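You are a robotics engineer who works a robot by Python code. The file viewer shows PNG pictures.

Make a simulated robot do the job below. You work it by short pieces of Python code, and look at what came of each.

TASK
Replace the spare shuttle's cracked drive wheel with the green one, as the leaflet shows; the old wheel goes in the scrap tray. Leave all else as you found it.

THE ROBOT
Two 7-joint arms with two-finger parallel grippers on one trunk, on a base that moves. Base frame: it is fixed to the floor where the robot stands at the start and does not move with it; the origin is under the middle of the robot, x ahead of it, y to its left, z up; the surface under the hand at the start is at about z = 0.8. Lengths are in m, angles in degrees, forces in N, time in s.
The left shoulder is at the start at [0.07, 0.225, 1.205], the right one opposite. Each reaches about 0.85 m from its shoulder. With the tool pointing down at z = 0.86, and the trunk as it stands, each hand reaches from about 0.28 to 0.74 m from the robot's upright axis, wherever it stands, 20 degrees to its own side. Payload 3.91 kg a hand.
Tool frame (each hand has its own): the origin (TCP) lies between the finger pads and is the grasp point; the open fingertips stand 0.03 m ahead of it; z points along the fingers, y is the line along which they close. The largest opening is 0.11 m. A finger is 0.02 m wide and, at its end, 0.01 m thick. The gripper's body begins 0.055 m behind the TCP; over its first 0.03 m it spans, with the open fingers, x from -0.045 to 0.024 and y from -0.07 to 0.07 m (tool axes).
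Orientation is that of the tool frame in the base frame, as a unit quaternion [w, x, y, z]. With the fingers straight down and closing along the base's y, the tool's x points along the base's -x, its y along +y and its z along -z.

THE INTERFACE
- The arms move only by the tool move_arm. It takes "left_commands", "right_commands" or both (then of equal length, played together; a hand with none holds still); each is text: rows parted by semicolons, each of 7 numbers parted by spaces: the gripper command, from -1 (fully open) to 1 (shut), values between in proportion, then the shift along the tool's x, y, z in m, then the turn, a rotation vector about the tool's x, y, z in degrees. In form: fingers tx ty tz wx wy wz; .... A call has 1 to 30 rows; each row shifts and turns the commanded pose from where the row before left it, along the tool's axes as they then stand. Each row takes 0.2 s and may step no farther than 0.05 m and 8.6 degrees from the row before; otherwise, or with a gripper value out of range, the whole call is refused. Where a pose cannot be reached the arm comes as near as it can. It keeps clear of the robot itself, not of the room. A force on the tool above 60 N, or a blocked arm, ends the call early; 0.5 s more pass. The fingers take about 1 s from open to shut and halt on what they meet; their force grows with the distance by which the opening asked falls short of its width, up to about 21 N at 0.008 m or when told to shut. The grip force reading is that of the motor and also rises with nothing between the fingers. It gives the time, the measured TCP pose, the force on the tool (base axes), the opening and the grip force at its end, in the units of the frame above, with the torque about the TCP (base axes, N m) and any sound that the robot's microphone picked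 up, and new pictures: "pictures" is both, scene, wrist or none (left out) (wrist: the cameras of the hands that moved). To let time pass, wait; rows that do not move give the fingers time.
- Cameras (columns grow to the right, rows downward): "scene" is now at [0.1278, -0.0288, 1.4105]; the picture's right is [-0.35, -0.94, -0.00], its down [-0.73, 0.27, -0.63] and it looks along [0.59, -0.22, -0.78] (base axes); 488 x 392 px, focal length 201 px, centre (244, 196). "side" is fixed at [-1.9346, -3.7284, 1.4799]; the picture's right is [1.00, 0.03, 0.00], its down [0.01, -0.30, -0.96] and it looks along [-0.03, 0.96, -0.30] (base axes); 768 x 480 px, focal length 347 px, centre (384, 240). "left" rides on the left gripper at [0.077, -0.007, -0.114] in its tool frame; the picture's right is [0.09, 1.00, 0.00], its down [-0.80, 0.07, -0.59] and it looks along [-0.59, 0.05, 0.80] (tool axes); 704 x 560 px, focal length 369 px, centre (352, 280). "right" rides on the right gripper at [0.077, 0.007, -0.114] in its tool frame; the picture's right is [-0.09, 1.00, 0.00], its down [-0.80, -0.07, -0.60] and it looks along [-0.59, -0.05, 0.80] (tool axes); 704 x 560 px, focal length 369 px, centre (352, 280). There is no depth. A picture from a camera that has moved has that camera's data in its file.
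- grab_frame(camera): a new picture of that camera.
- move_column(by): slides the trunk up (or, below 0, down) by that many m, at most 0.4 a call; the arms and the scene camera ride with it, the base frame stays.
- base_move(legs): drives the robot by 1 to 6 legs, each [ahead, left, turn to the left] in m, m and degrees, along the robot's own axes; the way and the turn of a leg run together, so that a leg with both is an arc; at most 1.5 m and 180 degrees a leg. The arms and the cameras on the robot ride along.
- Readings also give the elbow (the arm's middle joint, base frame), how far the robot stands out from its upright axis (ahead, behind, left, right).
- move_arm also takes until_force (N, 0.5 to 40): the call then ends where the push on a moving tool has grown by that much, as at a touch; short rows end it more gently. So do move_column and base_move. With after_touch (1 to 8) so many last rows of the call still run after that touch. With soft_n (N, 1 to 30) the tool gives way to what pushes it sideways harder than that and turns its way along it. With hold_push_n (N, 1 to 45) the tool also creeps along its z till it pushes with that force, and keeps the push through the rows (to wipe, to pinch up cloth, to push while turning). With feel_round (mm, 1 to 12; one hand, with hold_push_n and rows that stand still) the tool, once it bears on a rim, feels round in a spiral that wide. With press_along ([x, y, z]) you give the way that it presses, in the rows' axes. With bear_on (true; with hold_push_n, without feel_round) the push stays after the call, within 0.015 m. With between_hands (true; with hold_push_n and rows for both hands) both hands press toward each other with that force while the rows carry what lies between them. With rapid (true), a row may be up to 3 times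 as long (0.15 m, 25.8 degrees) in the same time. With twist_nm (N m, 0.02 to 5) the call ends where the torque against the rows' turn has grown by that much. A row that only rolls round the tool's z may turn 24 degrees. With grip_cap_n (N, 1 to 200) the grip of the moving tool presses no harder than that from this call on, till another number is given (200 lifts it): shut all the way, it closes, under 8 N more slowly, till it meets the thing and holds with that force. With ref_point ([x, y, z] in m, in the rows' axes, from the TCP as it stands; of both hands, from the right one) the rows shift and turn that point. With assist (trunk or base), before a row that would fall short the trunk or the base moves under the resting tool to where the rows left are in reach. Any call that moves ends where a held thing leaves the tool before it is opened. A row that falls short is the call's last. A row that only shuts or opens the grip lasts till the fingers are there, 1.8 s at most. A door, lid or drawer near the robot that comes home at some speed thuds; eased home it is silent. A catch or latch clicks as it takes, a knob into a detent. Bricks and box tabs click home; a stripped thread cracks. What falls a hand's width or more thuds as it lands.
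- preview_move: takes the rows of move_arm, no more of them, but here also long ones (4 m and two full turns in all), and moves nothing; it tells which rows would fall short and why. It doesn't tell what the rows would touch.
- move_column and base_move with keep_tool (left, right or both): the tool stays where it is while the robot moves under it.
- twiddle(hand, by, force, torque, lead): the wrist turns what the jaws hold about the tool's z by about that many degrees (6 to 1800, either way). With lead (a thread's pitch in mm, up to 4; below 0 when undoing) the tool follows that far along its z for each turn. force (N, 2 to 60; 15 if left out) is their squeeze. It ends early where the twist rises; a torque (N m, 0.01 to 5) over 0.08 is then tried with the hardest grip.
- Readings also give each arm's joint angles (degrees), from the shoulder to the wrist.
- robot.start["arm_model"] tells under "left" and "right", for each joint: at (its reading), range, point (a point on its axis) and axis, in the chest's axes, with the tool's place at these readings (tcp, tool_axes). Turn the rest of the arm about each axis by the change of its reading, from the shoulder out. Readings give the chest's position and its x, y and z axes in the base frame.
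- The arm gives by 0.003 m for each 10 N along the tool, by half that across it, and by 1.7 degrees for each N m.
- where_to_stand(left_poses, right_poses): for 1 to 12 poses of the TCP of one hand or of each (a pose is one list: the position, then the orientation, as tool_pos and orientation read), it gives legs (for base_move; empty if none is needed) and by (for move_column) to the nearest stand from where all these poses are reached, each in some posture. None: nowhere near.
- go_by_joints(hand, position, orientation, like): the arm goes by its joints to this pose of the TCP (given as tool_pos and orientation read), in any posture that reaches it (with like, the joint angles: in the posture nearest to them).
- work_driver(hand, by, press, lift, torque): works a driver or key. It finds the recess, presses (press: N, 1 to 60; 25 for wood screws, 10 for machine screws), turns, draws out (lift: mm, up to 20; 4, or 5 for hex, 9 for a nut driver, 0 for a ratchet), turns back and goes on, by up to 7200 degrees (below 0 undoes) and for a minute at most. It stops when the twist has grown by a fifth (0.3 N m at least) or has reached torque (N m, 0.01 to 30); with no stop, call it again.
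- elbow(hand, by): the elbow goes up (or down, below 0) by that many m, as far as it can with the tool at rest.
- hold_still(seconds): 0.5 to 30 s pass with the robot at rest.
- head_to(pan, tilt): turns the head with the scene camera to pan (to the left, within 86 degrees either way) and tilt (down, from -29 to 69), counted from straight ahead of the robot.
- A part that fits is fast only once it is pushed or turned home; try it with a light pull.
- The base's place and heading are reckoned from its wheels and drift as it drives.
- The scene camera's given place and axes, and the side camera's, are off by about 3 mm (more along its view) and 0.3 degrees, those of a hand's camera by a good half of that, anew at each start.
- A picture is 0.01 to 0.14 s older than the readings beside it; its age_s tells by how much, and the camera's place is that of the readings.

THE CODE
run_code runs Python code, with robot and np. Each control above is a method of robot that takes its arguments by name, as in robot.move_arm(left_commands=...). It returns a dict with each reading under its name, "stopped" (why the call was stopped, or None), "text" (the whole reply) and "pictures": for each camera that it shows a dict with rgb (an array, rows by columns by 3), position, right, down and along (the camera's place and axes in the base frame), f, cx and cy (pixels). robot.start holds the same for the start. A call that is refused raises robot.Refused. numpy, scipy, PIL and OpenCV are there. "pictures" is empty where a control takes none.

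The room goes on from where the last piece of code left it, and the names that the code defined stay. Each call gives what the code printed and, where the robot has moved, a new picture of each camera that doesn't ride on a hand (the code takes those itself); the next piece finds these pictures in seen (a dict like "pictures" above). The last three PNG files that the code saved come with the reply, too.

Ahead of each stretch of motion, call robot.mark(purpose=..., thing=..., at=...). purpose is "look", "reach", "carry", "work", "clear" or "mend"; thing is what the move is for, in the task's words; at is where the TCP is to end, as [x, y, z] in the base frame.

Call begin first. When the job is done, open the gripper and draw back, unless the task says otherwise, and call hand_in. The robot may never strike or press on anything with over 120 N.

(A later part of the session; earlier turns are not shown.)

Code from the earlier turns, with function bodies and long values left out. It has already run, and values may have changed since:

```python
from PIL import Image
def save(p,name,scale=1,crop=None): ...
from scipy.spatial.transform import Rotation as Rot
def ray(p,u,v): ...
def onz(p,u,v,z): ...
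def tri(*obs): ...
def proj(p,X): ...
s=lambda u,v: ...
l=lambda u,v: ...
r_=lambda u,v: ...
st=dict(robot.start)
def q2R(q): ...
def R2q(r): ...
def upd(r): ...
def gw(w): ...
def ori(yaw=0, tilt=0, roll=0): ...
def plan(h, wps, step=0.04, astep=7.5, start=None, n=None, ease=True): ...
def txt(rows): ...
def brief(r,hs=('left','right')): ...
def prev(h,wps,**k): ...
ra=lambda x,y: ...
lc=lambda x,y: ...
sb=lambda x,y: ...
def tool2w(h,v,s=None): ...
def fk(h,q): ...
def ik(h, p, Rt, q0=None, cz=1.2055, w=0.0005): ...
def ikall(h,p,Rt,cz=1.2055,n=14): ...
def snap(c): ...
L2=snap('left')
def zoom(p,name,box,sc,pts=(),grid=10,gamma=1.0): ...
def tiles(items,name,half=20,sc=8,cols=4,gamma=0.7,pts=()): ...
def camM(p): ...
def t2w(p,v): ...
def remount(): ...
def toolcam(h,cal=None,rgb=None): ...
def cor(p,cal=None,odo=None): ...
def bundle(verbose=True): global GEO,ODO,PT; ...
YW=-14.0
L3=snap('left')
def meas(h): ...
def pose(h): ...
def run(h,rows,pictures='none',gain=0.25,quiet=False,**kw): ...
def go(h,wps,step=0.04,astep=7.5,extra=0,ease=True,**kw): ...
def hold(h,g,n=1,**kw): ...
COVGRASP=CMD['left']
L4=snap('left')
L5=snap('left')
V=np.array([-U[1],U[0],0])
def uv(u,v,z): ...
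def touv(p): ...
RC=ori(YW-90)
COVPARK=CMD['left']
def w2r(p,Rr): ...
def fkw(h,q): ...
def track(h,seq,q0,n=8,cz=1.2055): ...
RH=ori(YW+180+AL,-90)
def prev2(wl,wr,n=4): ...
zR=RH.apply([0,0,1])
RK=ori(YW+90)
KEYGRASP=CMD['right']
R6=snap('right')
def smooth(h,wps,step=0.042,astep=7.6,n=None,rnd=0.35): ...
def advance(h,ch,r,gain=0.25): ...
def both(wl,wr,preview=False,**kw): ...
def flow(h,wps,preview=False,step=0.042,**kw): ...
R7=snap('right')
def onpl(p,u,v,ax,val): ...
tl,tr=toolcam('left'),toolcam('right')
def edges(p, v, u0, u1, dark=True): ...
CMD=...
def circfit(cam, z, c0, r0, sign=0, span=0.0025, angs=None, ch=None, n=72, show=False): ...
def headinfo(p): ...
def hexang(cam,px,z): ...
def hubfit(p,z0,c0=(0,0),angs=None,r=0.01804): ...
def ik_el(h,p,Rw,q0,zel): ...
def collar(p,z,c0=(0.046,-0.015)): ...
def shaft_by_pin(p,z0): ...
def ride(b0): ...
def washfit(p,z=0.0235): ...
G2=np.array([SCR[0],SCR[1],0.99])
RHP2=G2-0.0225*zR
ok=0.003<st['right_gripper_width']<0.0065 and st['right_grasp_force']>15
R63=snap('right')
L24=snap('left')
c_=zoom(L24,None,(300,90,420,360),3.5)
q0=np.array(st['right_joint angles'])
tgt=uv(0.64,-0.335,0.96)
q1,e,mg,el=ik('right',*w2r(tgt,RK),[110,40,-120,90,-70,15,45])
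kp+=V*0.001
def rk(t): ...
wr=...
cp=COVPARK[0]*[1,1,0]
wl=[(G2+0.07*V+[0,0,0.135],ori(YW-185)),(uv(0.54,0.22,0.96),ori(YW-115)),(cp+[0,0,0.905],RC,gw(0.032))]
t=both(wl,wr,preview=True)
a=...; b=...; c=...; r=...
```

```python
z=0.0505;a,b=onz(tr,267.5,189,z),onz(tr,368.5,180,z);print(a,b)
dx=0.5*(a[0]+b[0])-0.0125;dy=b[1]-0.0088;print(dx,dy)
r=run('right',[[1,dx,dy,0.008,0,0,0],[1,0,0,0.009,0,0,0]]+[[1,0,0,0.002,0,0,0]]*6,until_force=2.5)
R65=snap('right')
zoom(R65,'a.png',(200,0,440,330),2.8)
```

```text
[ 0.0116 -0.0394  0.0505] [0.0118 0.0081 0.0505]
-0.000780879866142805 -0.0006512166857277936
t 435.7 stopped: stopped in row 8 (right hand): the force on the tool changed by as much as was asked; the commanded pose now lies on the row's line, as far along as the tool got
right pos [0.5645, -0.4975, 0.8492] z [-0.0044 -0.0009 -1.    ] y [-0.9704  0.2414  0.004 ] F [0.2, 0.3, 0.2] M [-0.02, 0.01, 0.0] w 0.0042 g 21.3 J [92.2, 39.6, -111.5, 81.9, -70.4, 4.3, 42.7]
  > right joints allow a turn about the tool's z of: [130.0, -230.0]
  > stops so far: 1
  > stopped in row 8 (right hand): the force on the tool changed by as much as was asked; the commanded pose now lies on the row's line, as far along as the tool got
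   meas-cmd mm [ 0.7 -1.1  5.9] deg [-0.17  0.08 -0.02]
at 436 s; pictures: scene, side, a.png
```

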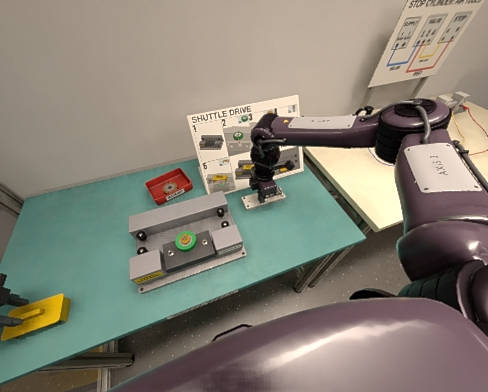

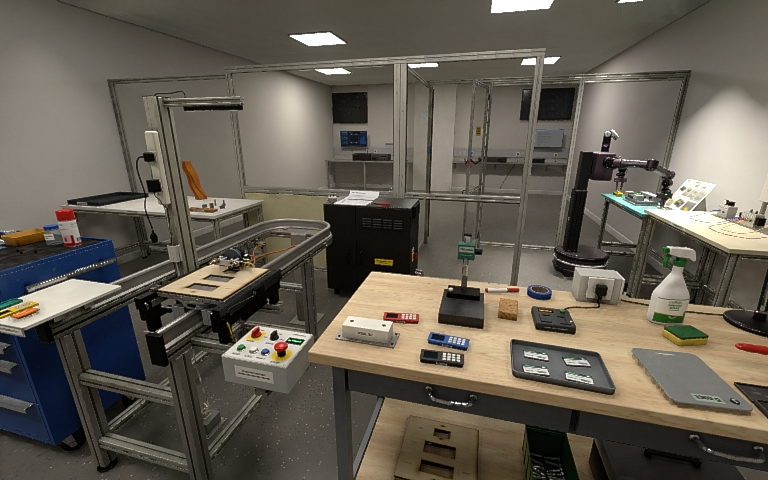

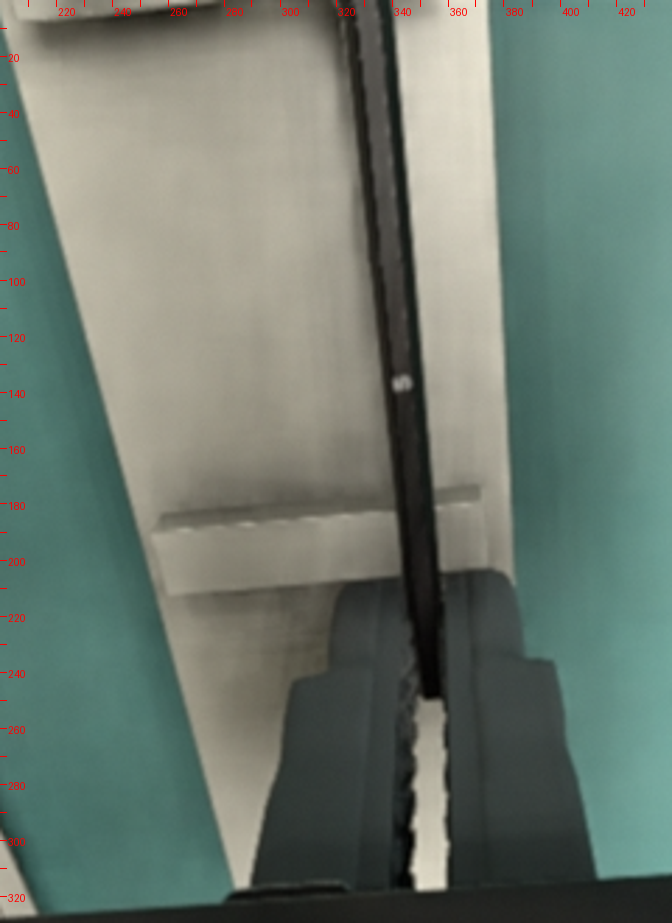

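```python
robot.mark(purpose='clear',thing='hex key',at=uv(0.63,-0.43,0.98).tolist())
r=run('right',[[gw(0.018),0,0,0,0,0,0]],quiet=True)
p0,R0=CMD['right']
r=flow('right',[(p0+[0,0,0.04],RK,gw(0.03)),(uv(0.63,-0.43,0.98),ori(YW+90,15),gw(0.06))])
R66=snap('right');zoom(cor(R66),'a.png',(200,20,440,260),4,pts=[PT['ktip'],PT['kshort']])
px=[(344,163.5),(369,165.5),(360,252.7),(338,251.5)]
z=0.051;hp=np.array([onz(tl,u,v,z) for u,v in px]);ln=0.5*(np.linalg.norm(hp[0]-hp[3])+np.linalg.norm(hp[1]-hp[2]));print(hp.mean(0),ln,np.degrees(np.arctan2(*((hp[0]+hp[1])-(hp[2]+hp[3]))[[1,0]])))
dx,dy=hp.mean(0)[:2]-[-0.001,0]
robot.mark(purpose='reach',thing='shuttle cover',at=(CMD['left'][0]-[0,0,0.034]).tolist())
r=run('left',[[gw(0.03),dx,dy,0.012,0,0,0],[gw(0.026),0,0,0.014,0,0,0],[gw(0.024),0,0,0.008,0,0,0]],until_force=4)
L26=snap('left')
a=zoom(L4,None,(260,50,470,330),3);b=zoom(L26,None,(260,50,470,330),3)
c=Image.new('RGB',(a.width*2,a.height));c.paste(a,(0,0));c.paste(b,(a.width,0));c.save('b.png')
```

```text
t 438.5 stopped: None
right pos [0.5074, -0.5683, 0.9784] z [ 0.0711  0.2539 -0.9646] y [-0.9693  0.2458 -0.0068] F [0.2, -0.5, -0.3] M [0.0, 0.05, 0.01] w 0.0626 g 0.0 J [113.3, 62.5, -116.1, 92.6, -76.0, 23.4, 30.6]
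  > right joints allow a turn about the tool's z of: [140.0, -210.0]
  > stops so far: 1
   meas-cmd mm [ 0.1  1.3 -1.6] deg [ 0.43 -0.28  0.12]
[-0.0005  0.      0.051 ] 0.046674702185978176 -0.48070593153897717
t 440.5 stopped: None
left pos [0.5832, 0.197, 0.8707] z [ 0.0006 -0.0072 -1.    ] y [ 0.9711 -0.2387  0.0023] F [-0.5, 0.2, 0.0] M [0.01, 0.01, 0.01] w 0.0293 g 0.0 J [115.4, 83.5, -131.3, 106.5, -73.4, -1.5, 22.0]
  > left joints allow a turn about the tool's z of: [190.0, -150.0]
  > stops so far: 1
   meas-cmd mm [-0.4  1.1 -0.2] deg [-0.12 -0.27 -0.14]
at 441 s; pictures: scene, side, a.png, b.png
```

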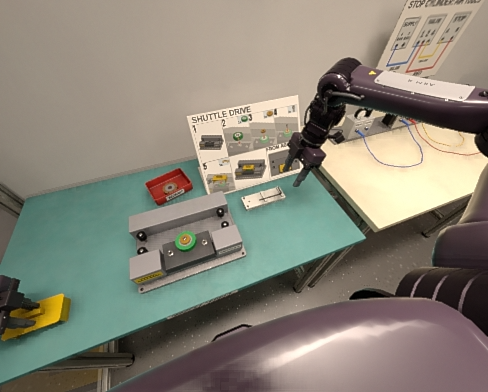

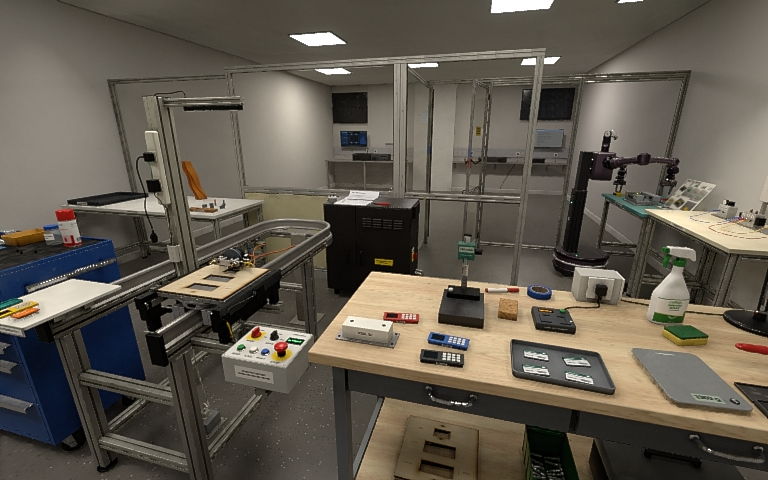

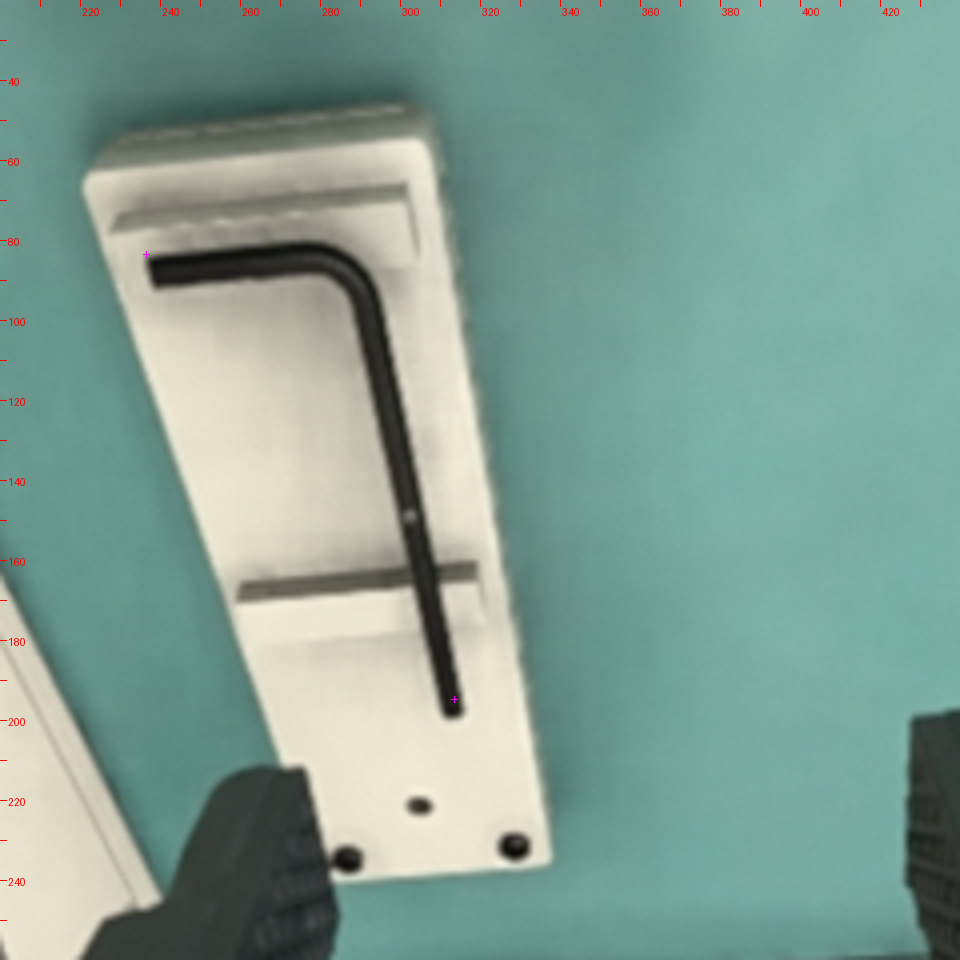

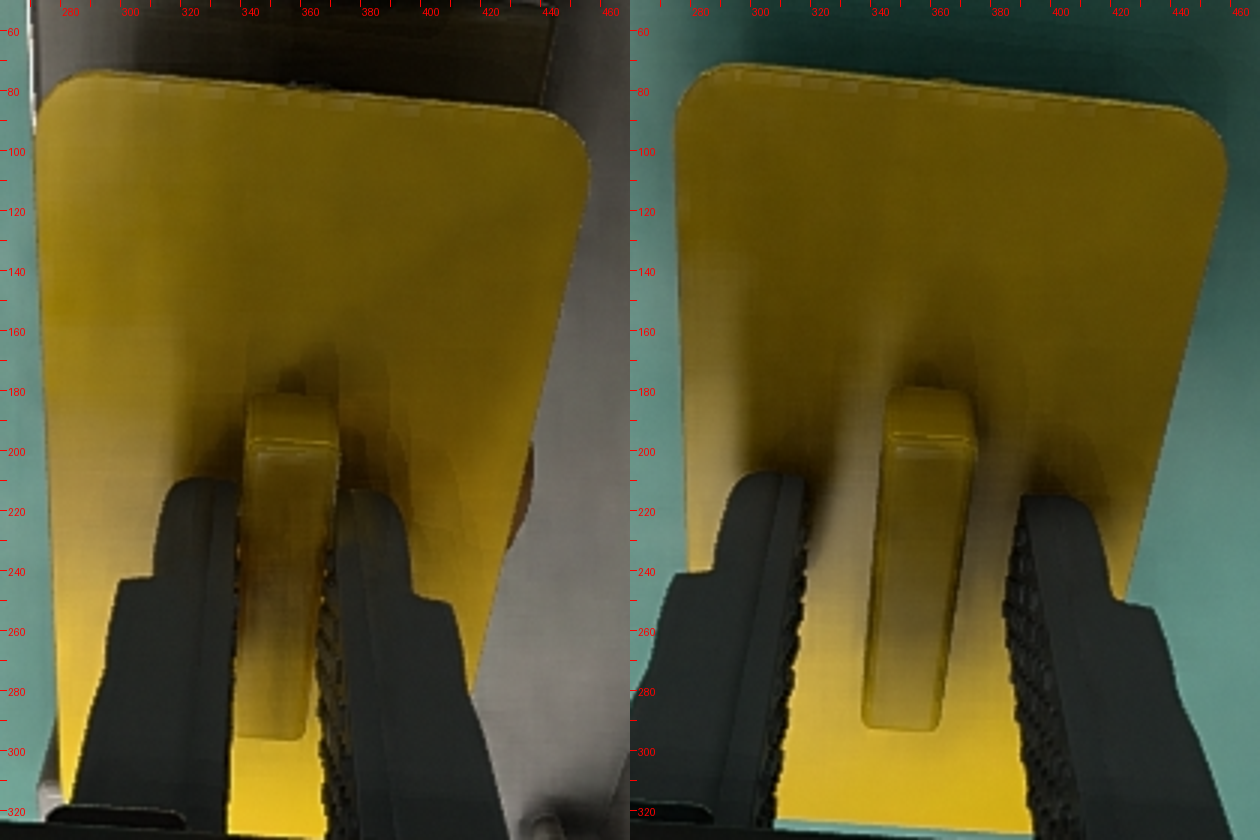

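```python
import inspect
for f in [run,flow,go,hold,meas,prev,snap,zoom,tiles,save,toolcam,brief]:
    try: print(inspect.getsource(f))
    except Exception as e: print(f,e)
print(COVGRASP,COVPARK,cp)
print(CMD['left'],meas('left'))
print(type(L4),L4.keys() if hasattr(L4,'keys') else None)
```

```text
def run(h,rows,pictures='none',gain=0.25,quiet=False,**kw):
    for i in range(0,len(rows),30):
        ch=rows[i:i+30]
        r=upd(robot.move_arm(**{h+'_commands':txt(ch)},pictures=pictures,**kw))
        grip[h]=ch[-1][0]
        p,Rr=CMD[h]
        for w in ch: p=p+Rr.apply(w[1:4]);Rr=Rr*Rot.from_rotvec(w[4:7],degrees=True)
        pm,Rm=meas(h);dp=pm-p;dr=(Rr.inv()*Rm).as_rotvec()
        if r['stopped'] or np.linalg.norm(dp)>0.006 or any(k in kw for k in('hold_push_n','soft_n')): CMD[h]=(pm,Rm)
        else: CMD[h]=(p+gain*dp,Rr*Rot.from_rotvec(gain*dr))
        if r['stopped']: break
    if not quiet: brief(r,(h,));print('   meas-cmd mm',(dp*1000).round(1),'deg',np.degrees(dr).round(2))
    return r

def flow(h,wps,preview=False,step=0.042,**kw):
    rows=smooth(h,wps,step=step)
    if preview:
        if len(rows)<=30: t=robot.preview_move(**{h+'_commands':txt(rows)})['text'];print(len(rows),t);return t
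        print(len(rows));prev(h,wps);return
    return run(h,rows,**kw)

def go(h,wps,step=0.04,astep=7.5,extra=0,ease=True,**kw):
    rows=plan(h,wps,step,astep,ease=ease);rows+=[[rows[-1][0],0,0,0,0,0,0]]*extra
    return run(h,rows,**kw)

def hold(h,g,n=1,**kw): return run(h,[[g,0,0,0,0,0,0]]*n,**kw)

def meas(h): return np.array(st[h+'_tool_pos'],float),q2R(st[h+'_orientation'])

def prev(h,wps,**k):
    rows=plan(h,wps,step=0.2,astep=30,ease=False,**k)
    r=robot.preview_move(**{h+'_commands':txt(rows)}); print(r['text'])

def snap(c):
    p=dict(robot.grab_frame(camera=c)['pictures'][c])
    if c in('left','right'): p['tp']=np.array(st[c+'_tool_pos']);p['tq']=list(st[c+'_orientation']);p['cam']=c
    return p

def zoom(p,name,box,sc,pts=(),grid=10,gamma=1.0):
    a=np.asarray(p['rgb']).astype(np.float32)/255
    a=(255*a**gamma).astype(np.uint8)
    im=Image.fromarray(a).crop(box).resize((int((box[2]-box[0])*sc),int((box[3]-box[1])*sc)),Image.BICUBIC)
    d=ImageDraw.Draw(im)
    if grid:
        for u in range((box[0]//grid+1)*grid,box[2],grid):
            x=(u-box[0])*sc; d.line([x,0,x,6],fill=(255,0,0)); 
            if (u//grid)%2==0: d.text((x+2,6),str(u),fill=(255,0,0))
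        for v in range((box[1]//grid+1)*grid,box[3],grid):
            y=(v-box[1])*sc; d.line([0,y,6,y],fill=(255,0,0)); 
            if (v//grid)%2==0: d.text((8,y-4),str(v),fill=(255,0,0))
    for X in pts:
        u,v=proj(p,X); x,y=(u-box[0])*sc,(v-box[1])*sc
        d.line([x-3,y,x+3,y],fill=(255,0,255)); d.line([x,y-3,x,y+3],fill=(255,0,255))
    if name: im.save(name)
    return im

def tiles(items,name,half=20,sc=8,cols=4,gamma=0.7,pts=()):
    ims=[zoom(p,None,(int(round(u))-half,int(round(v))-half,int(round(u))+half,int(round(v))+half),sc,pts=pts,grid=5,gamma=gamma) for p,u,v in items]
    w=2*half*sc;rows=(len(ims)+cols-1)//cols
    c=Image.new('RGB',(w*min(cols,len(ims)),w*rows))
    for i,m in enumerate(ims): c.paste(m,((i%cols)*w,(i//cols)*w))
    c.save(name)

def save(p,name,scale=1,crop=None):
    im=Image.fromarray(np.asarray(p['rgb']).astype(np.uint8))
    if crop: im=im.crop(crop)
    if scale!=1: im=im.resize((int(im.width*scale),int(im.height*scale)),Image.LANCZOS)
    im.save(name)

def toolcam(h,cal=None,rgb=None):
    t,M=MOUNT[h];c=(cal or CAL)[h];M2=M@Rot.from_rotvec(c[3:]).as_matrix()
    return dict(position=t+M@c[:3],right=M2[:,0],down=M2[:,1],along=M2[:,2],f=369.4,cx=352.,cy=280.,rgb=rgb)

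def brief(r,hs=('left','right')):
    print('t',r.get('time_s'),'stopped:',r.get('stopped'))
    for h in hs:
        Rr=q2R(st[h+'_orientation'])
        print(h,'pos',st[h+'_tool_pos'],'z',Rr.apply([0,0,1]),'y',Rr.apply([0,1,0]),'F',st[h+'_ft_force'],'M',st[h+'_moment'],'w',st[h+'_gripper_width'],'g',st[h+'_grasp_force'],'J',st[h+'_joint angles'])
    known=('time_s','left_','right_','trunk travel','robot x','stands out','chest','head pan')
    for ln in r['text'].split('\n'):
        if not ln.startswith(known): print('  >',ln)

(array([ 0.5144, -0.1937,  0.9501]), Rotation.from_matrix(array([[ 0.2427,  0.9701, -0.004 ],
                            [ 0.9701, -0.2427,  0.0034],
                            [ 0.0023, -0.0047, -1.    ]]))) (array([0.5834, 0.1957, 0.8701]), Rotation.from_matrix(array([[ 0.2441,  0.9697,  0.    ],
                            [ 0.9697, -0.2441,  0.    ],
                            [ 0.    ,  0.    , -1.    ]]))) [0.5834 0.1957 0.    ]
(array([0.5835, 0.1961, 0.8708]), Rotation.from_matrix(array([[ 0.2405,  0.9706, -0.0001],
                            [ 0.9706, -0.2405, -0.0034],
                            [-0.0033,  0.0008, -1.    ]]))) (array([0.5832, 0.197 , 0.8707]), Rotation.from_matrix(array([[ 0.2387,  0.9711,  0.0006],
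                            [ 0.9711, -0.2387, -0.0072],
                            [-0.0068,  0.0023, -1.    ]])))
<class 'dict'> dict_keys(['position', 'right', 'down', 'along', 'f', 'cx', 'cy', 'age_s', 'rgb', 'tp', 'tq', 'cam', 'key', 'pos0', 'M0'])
at 441 s; pictures: none, as the robot has not moved
```

```python
L27=snap('left')
a=np.hstack([np.asarray(L4['rgb']),np.asarray(L27['rgb'])]).astype(np.uint8)
Image.fromarray(a).save('a.png')
a=np.hstack([np.asarray(L5['rgb']),np.asarray(L3['rgb'])]).astype(np.uint8)
Image.fromarray(a).save('b.png')
save(snap('scene'),'c.png',2)
for n,p in [('L2',L2),('L3',L3),('L4',L4),('L5',L5)]: print(n,p['tp'],p['tq'])
```

```text
L2 [ 0.5121 -0.1893  1.011 ] [0.002, 0.788, 0.616, 0.002]
L3 [ 0.5125 -0.193   0.9507] [-0.003, 0.788, 0.615, -0.001]
L4 [ 0.5138 -0.1929  0.9492] [-0.004, 0.788, 0.615, 0.0]
L5 [ 0.5142 -0.193   0.9707] [-0.003, 0.788, 0.615, -0.001]
at 441 s; pictures: a.png, b.png, c.png
```

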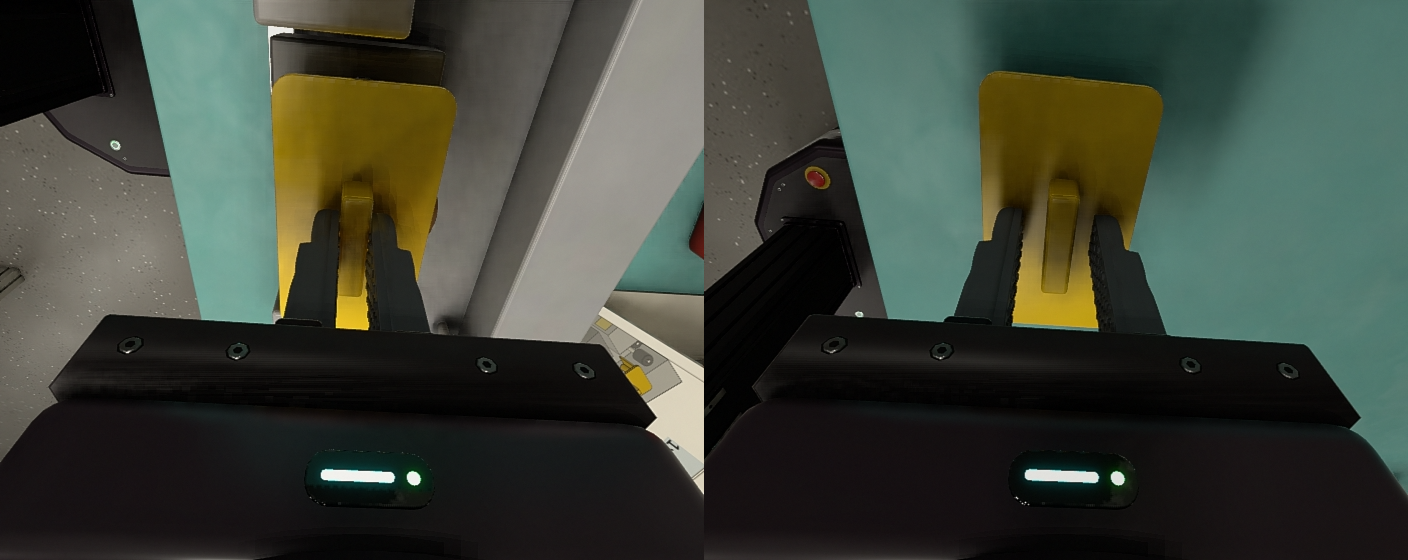

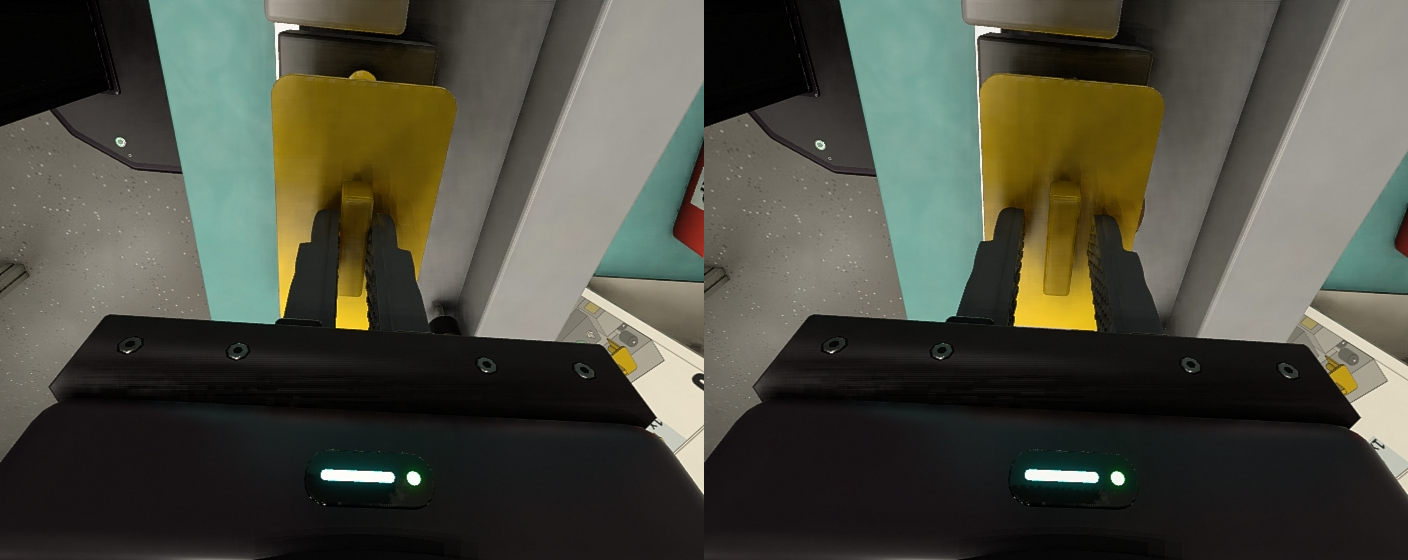

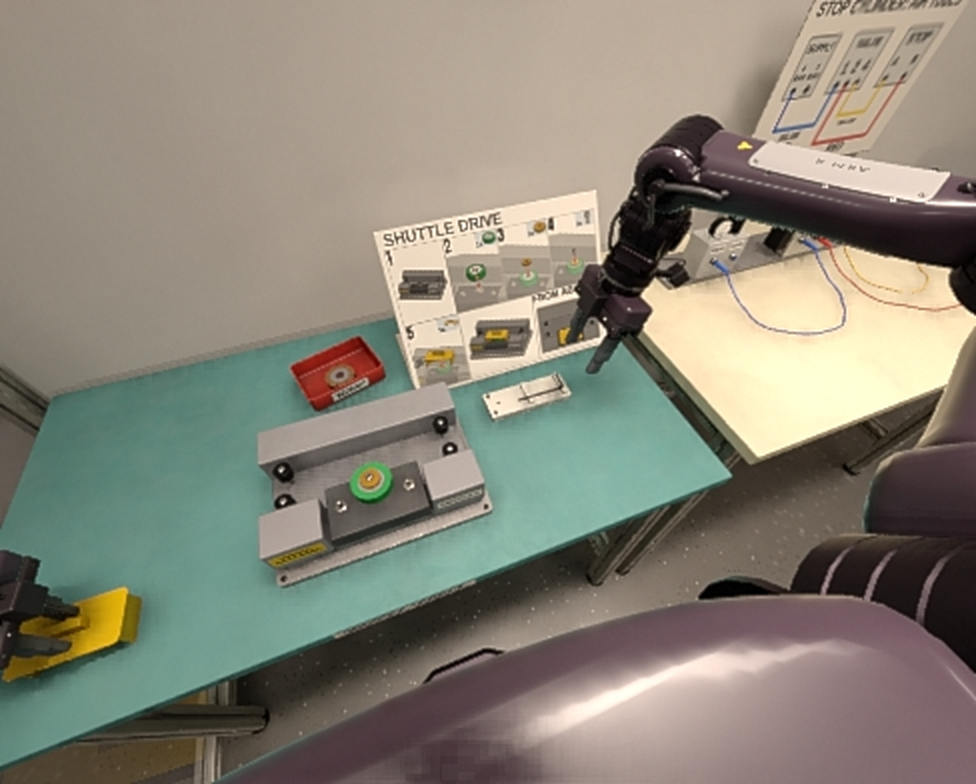

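```python
robot.mark(purpose='reach',thing='yellow cover',at=[0.5845,0.196,0.8705])
r=run('left',[[gw(0.02),0.0007,0.0012,0,0,0,0],[1,0,0,0,0,0,0],[1,0,0,0,0,0,0]],grip_cap_n=200)
L28=snap('left')
a=np.hstack([np.asarray(zoom(L4,None,(250,50,480,340),3)),np.asarray(zoom(L28,None,(250,50,480,340),3))])
Image.fromarray(a).save('a.png')
```

```text
t 441.9 stopped: None
left pos [0.5848, 0.1953, 0.8718] z [-0.0023 -0.0068 -1.    ] y [ 0.9711 -0.2387 -0.0006] F [-1.6, -0.8, 1.9] M [0.08, 0.03, 0.02] w 0.011 g 21.0 J [115.3, 83.3, -131.2, 105.9, -73.4, -1.2, 21.7]
  > left joints allow a turn about the tool's z of: [190.0, -150.0]
  > stops so far: 1
   meas-cmd mm [ 0.  -1.2  1. ] deg [ 0.07 -0.22 -0.11]
at 442 s; pictures: scene, side, a.png
```

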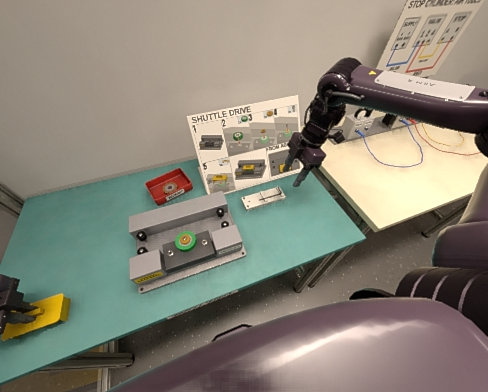

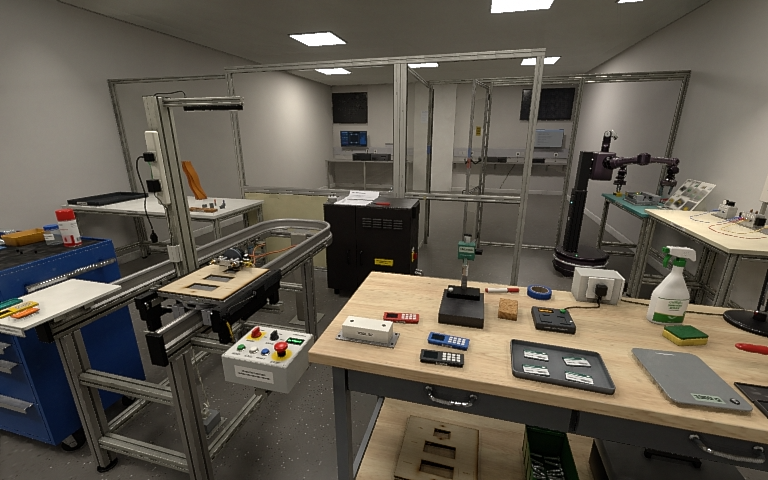

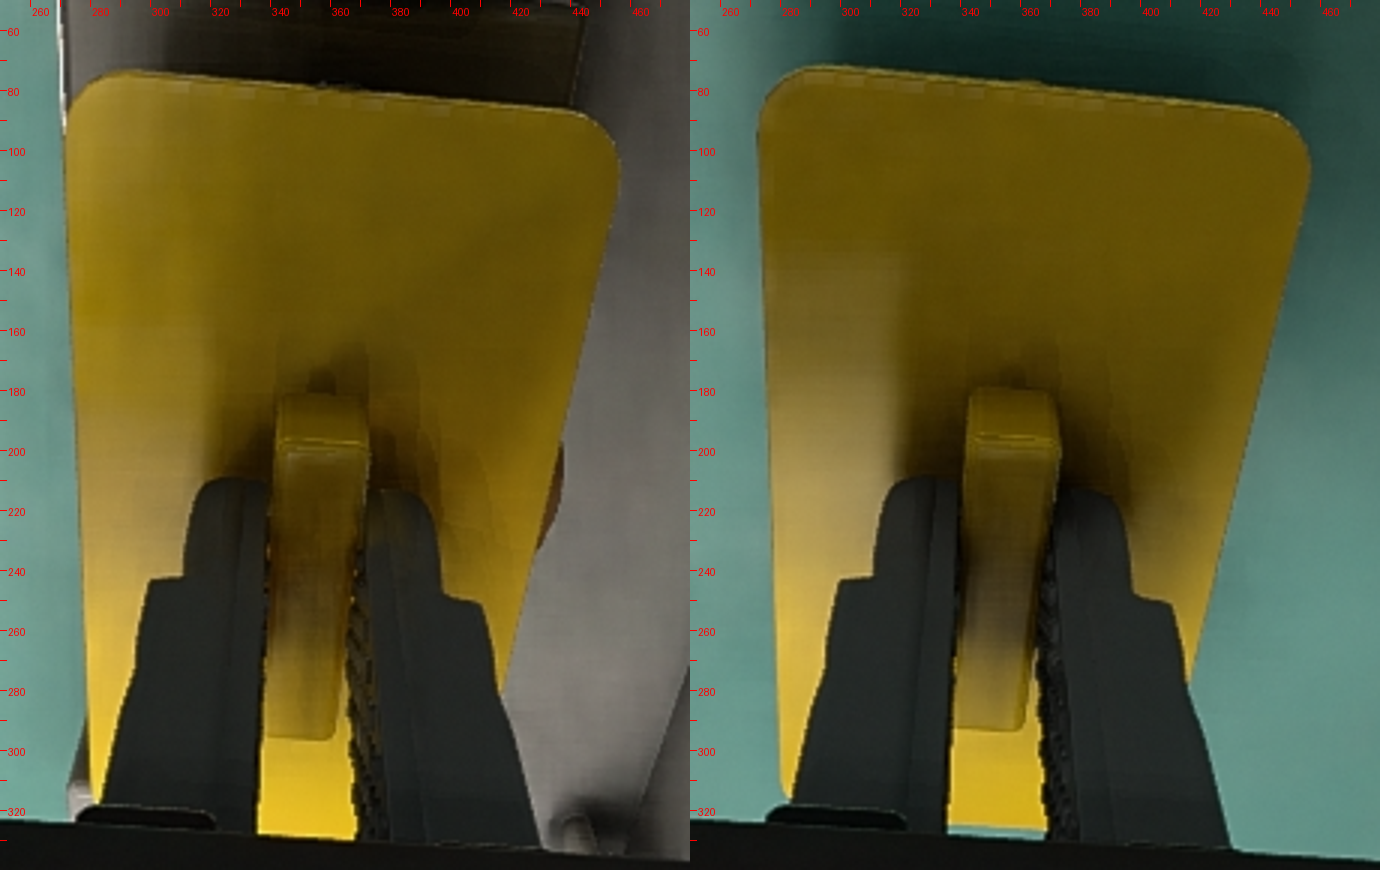

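```python
p0=CMD['left'][0]
W=[(np.array([p0[0]-0.002,p0[1],0.90]),RC,1),(uv(0.54,0.2,0.97),RC,1),(uv(0.545,0.09,1.005),RC,1),(COVGRASP[0]+[0,0,0.052],RC,1),(COVGRASP[0]+[0,0,0.03],RC,1)]
print([touv(w[0]) for w in W], touv(p0))
rows=smooth('left',W,step=0.042)
p,Rr=CMD['left']
for w in rows:
    p=p+Rr.apply(w[1:4]);Rr=Rr*Rot.from_rotvec(w[4:7],degrees=True);print(np.round(touv(p),4))
flow('left',W,preview=True)
print(st['left_elbow'] if 'left_elbow' in st else [k for k in st])
```

```text
[array([0.518 , 0.3314, 0.9   ]), array([0.54, 0.2 , 0.97]), array([0.545, 0.09 , 1.005]), array([ 0.546 , -0.0635,  1.0021]), array([ 0.546 , -0.0635,  0.9801])] [0.52   0.3319 0.8711]
[0.5191 0.3316 0.8844]
[0.5207 0.3163 0.9058]
[0.5258 0.2849 0.9248]
[0.5314 0.2515 0.9426]
[0.5365 0.2178 0.9597]
[0.5402 0.1829 0.9744]
[0.5424 0.1469 0.9869]
[0.5439 0.1103 0.9972]
[0.5449 0.073  1.0028]
[0.5454 0.035  1.0039]
[ 0.5456 -0.0032  1.0032]
[ 0.5458 -0.0406  1.0016]
[ 0.546  -0.0635  0.9934]
[ 0.546  -0.0635  0.9801]
14 every row is in reach
[0.3486, 0.3487, 1.2206]
at 442 s; pictures: scene, side
```

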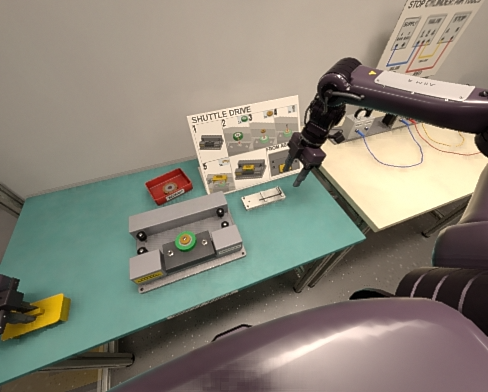

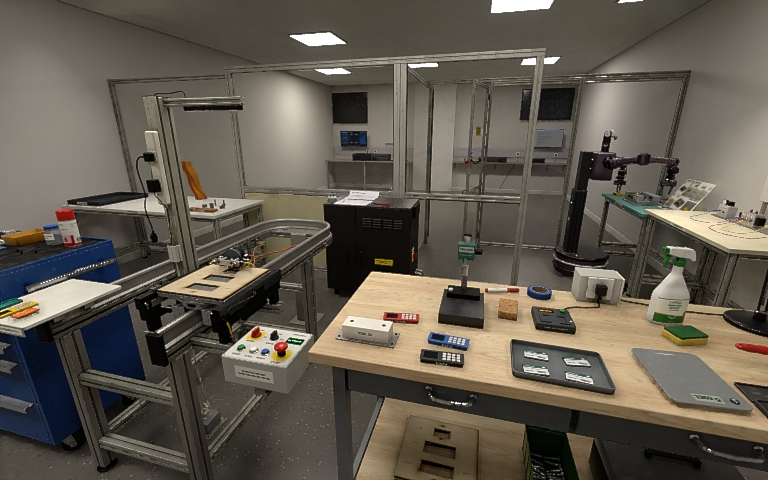

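```python
S=snap('scene')
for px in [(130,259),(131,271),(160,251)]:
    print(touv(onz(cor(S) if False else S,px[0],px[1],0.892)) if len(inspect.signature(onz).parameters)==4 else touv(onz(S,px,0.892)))
```

```text
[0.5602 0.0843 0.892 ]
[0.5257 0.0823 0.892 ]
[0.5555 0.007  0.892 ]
at 442 s; pictures: none, as the robot has not moved
```

```python
W[-1]=(COVGRASP[0]+[0,0,0.023],RC,1)
robot.mark(purpose='carry',thing='yellow cover',at=[0.5144,-0.1937,0.950])
r=flow('left',W)
L29=snap('left')
a=np.hstack([np.asarray(zoom(L5,None,(240,0,480,340),2.8,gamma=0.7)),np.asarray(zoom(L29,None,(240,0,480,340),2.8,gamma=0.7))])
Image.fromarray(a).save('a.png')
a=np.hstack([np.asarray(L5['rgb']),np.asarray(L29['rgb'])]).astype(np.uint8)
Image.fromarray(a).save('b.png')
print(st['left_elbow'])
```

```text
t 445.9 stopped: None
left pos [0.5138, -0.1927, 0.9727] z [ 0.0016  0.0012 -1.    ] y [ 0.9704 -0.2414  0.0012] F [-0.4, -0.3, -0.8] M [0.02, 0.03, 0.03] w 0.011 g 20.6 J [117.2, 18.7, -113.9, 110.9, -67.2, 18.5, 90.9]
  > left joints allow a turn about the tool's z of: [280.0, -80.0]
  > stops so far: 1
   meas-cmd mm [-0.6  1.  -0.4] deg [-0.07  0.09 -0.03]
[0.4987, 0.0844, 1.3341]
at 446 s; pictures: scene, side, a.png, b.png
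```

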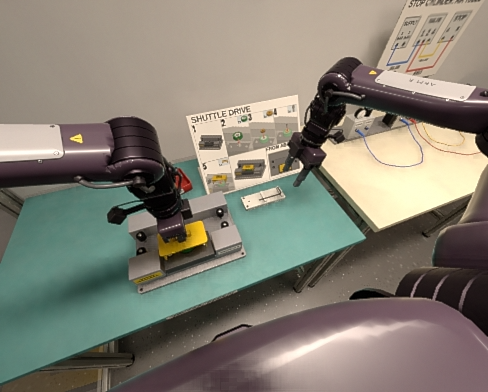

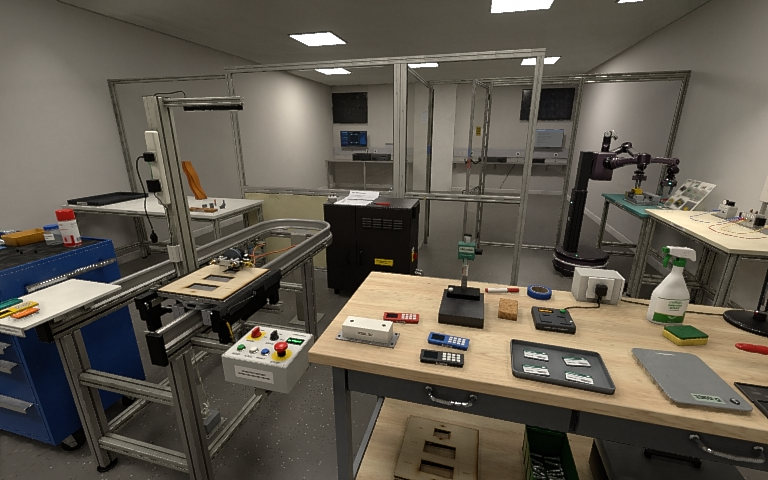

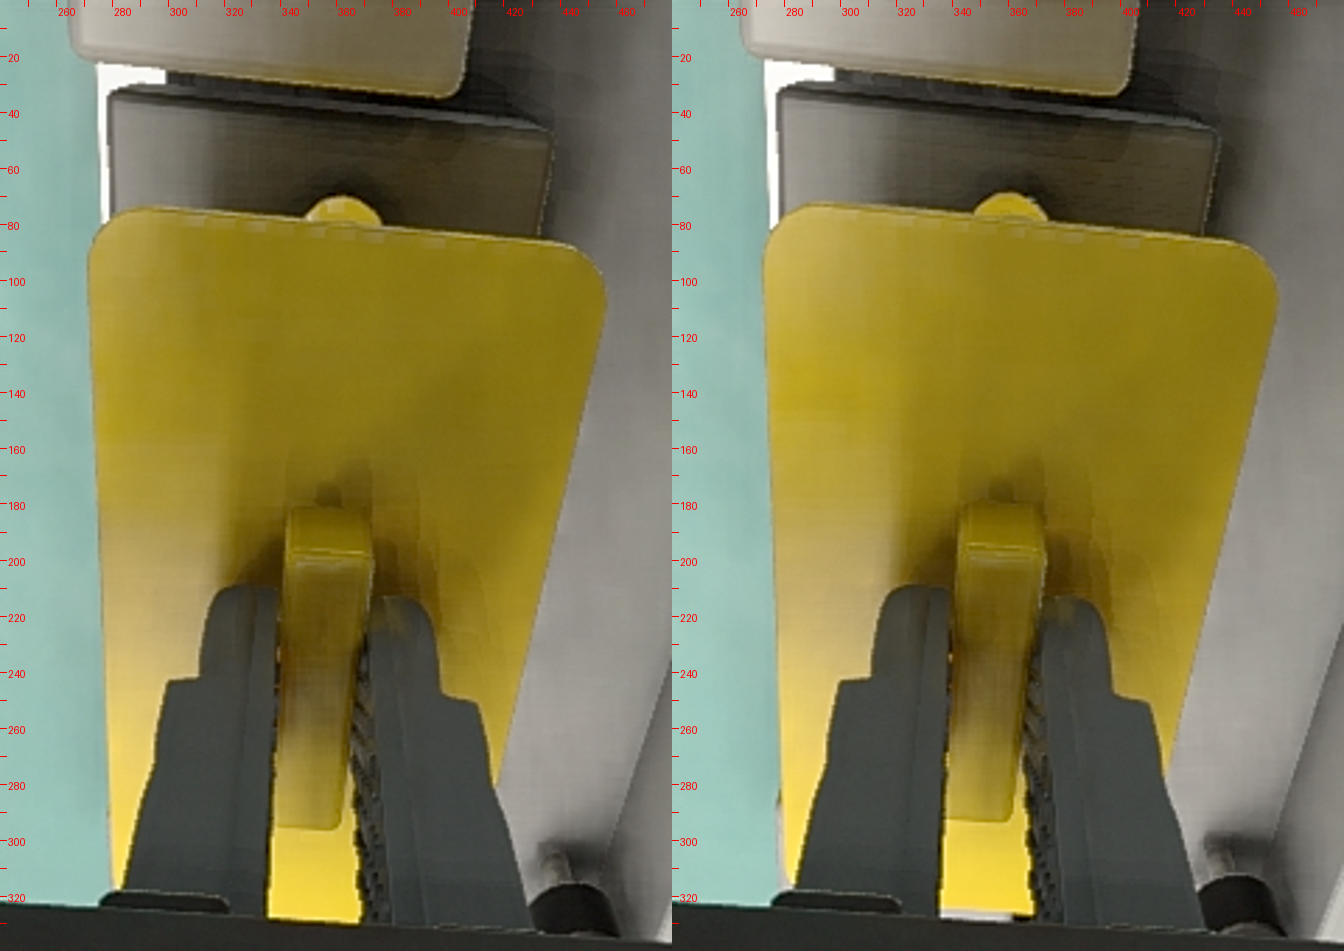

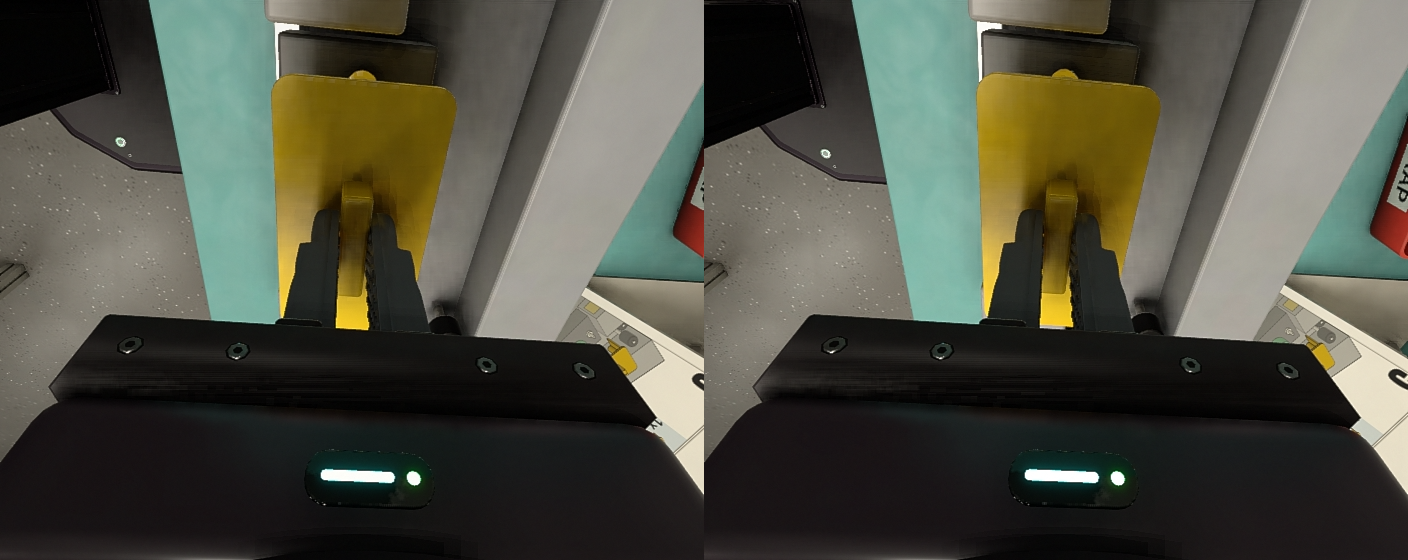

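```python
import cv2
from scipy.optimize import least_squares
def match(A,B,u,v,h=10,s=6,up=6):
    g=lambda p:cv2.GaussianBlur(np.asarray(p['rgb']).astype(np.float32).mean(2)**0.7,(0,0),0.7)
    a=g(A);b=g(B)
    t=cv2.resize(a[v-h:v+h+1,u-h:u+h+1],None,fx=up,fy=up,interpolation=cv2.INTER_CUBIC)
    w=cv2.resize(b[v-h-s:v+h+s+1,u-h-s:u+h+s+1],None,fx=up,fy=up,interpolation=cv2.INTER_CUBIC)
    m=cv2.matchTemplate(w,t,cv2.TM_CCOEFF_NORMED);_,mx,_,loc=cv2.minMaxLoc(m)
    return u+loc[0]/up-s,v+loc[1]/up-s,mx
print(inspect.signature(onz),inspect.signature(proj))
F=[(280,33,0.874),(434,47,0.874),(400,30,0.892),(269,19,0.892),(440,310,0.84),(597,275,0.80),(466,300,0.82),(675,236,0.83)]
A=cor(L5);B=cor(L29)
def ONZ(p,u,v,z):
    return onz(p,u,v,z) if len(inspect.signature(onz).parameters)==4 else onz(p,(u,v),z)
for u,v,z in F:
    u2,v2,mx=match(L5,L29,u,v)
    X=ONZ(A,u,v,z);Y=ONZ(B,u2,v2,z)
    print((u,v),round(u2-u,2),round(v2-v,2),round(mx,3),'uv',touv(X)[:2].round(3),'d mm',((touv(Y)-touv(X))[:2]*1000).round(2))
print('cover')
for u,v,z in [(280,84,0.03),(448,95,0.03),(357,197,0.012),(348,290,0.012)]:
    u2,v2,mx=match(L5,L29,u,v,h=8)
    X=ONZ(A,u,v,L5['tp'][2]-z);Y=ONZ(B,u2,v2,L29['tp'][2]-z)
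    print((u,v),round(u2-u,2),round(v2-v,2),round(mx,3),'uv',touv(X)[:2].round(3),'d mm',((touv(Y)-touv(X))[:2]*1000).round(2))
```

```text
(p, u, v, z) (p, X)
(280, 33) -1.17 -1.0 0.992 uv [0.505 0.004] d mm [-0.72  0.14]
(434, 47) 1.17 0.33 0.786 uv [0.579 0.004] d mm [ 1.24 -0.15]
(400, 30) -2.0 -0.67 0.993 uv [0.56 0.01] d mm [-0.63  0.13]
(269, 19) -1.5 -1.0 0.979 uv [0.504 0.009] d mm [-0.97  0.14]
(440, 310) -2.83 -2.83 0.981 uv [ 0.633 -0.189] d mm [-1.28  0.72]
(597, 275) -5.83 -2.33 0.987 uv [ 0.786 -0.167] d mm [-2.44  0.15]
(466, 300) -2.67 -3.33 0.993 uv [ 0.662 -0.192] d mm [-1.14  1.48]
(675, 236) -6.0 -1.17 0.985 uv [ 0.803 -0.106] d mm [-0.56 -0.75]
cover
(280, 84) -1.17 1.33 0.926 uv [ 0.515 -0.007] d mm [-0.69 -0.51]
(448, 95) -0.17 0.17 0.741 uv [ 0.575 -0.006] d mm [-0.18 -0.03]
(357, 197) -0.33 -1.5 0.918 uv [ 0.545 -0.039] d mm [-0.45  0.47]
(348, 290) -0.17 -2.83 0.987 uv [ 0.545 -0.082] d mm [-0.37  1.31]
at 446 s; pictures: none, as the robot has not moved
```

```python
robot.mark(purpose='carry',thing='yellow cover',at=[0.5135,-0.1932,0.950])
rows=[[1,-0.0003,-0.0005,0.004,0,0,0]]+[[1,0,0,0.004,0,0,0]]*3+[[1,0,0,0.002,0,0,0]]*6
r=run('left',rows,until_force=12)
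L30=snap('left')
a=np.hstack([np.asarray(zoom(L4,None,(240,0,480,340),2.8,gamma=0.7)),np.asarray(zoom(L30,None,(240,0,480,340),2.8,gamma=0.7))])
Image.fromarray(a).save('a.png')
print(r['text'])
```

```text
t 448.5 stopped: stopped in row 10 (left hand): the force on the tool changed by as much as was asked; the commanded pose now lies on the row's line, as far along as the tool got
left pos [0.5142, -0.1931, 0.9516] z [ 0.0025 -0.0031 -1.    ] y [ 0.9711 -0.2387  0.0031] F [-1.2, 0.1, 3.9] M [-0.1, 0.0, -0.01] w 0.011 g 20.8 J [115.2, 18.1, -115.9, 110.5, -65.1, 16.1, 90.9]
  > left joints allow a turn about the tool's z of: [280.0, -80.0]
  > heard: snap
  > stops so far: 1
  > stopped in row 10 (left hand): the force on the tool changed by as much as was asked; the commanded pose now lies on the row's line, as far along as the tool got
   meas-cmd mm [0.5 0.5 6.6] deg [-0.16 -0.16 -0.18]
time_s: 448.5
left_tool_pos: [0.5142, -0.1931, 0.9516]
left_orientation: [0.002, 0.787, 0.617, 0.0]
left_ft_force: [-1.2, 0.1, 3.9]
left_moment: [-0.1, 0.0, -0.01]
left_gripper_width: 0.011
left_grasp_force: 20.8
left_joint angles: [115.2, 18.1, -115.9, 110.5, -65.1, 16.1, 90.9]
left_elbow: [0.5035, 0.0827, 1.3221]
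right_tool_pos: [0.506, -0.5707, 0.9789]
right_orientation: [0.107, -0.609, 0.782, 0.079]
right_ft_force: [-0.1, -0.8, 0.4]
right_moment: [-0.01, -0.03, -0.02]
right_gripper_width: 0.0597
right_grasp_force: 0.1
right_joint angles: [114.0, 62.4, -117.0, 92.8, -75.8, 23.6, 30.8]
right_elbow: [0.1956, -0.6477, 1.2629]
left joints allow a turn about the tool's z of: [280.0, -80.0]
trunk travel left (down, up): [-0.703, 0.237]
robot x, y, heading: [0.1048, -0.1306, -14.0]
stands out: [0.554, 0.265, 0.368, 0.557]
chest position: [0.1088, -0.1325, 1.2081]
chest axes: [[0.9695, -0.2449, -0.0036], [0.2449, 0.9695, 0.0015], [0.0031, -0.0023, 1.0]]
head pan, tilt: [-20.2, 50.6]
heard: snap
stops so far: 1
stopped in row 10 (left hand): the force on the tool changed by as much as was asked; the commanded pose now lies on the row's line, as far along as the tool got
at 448 s; pictures: scene, side, a.png
```

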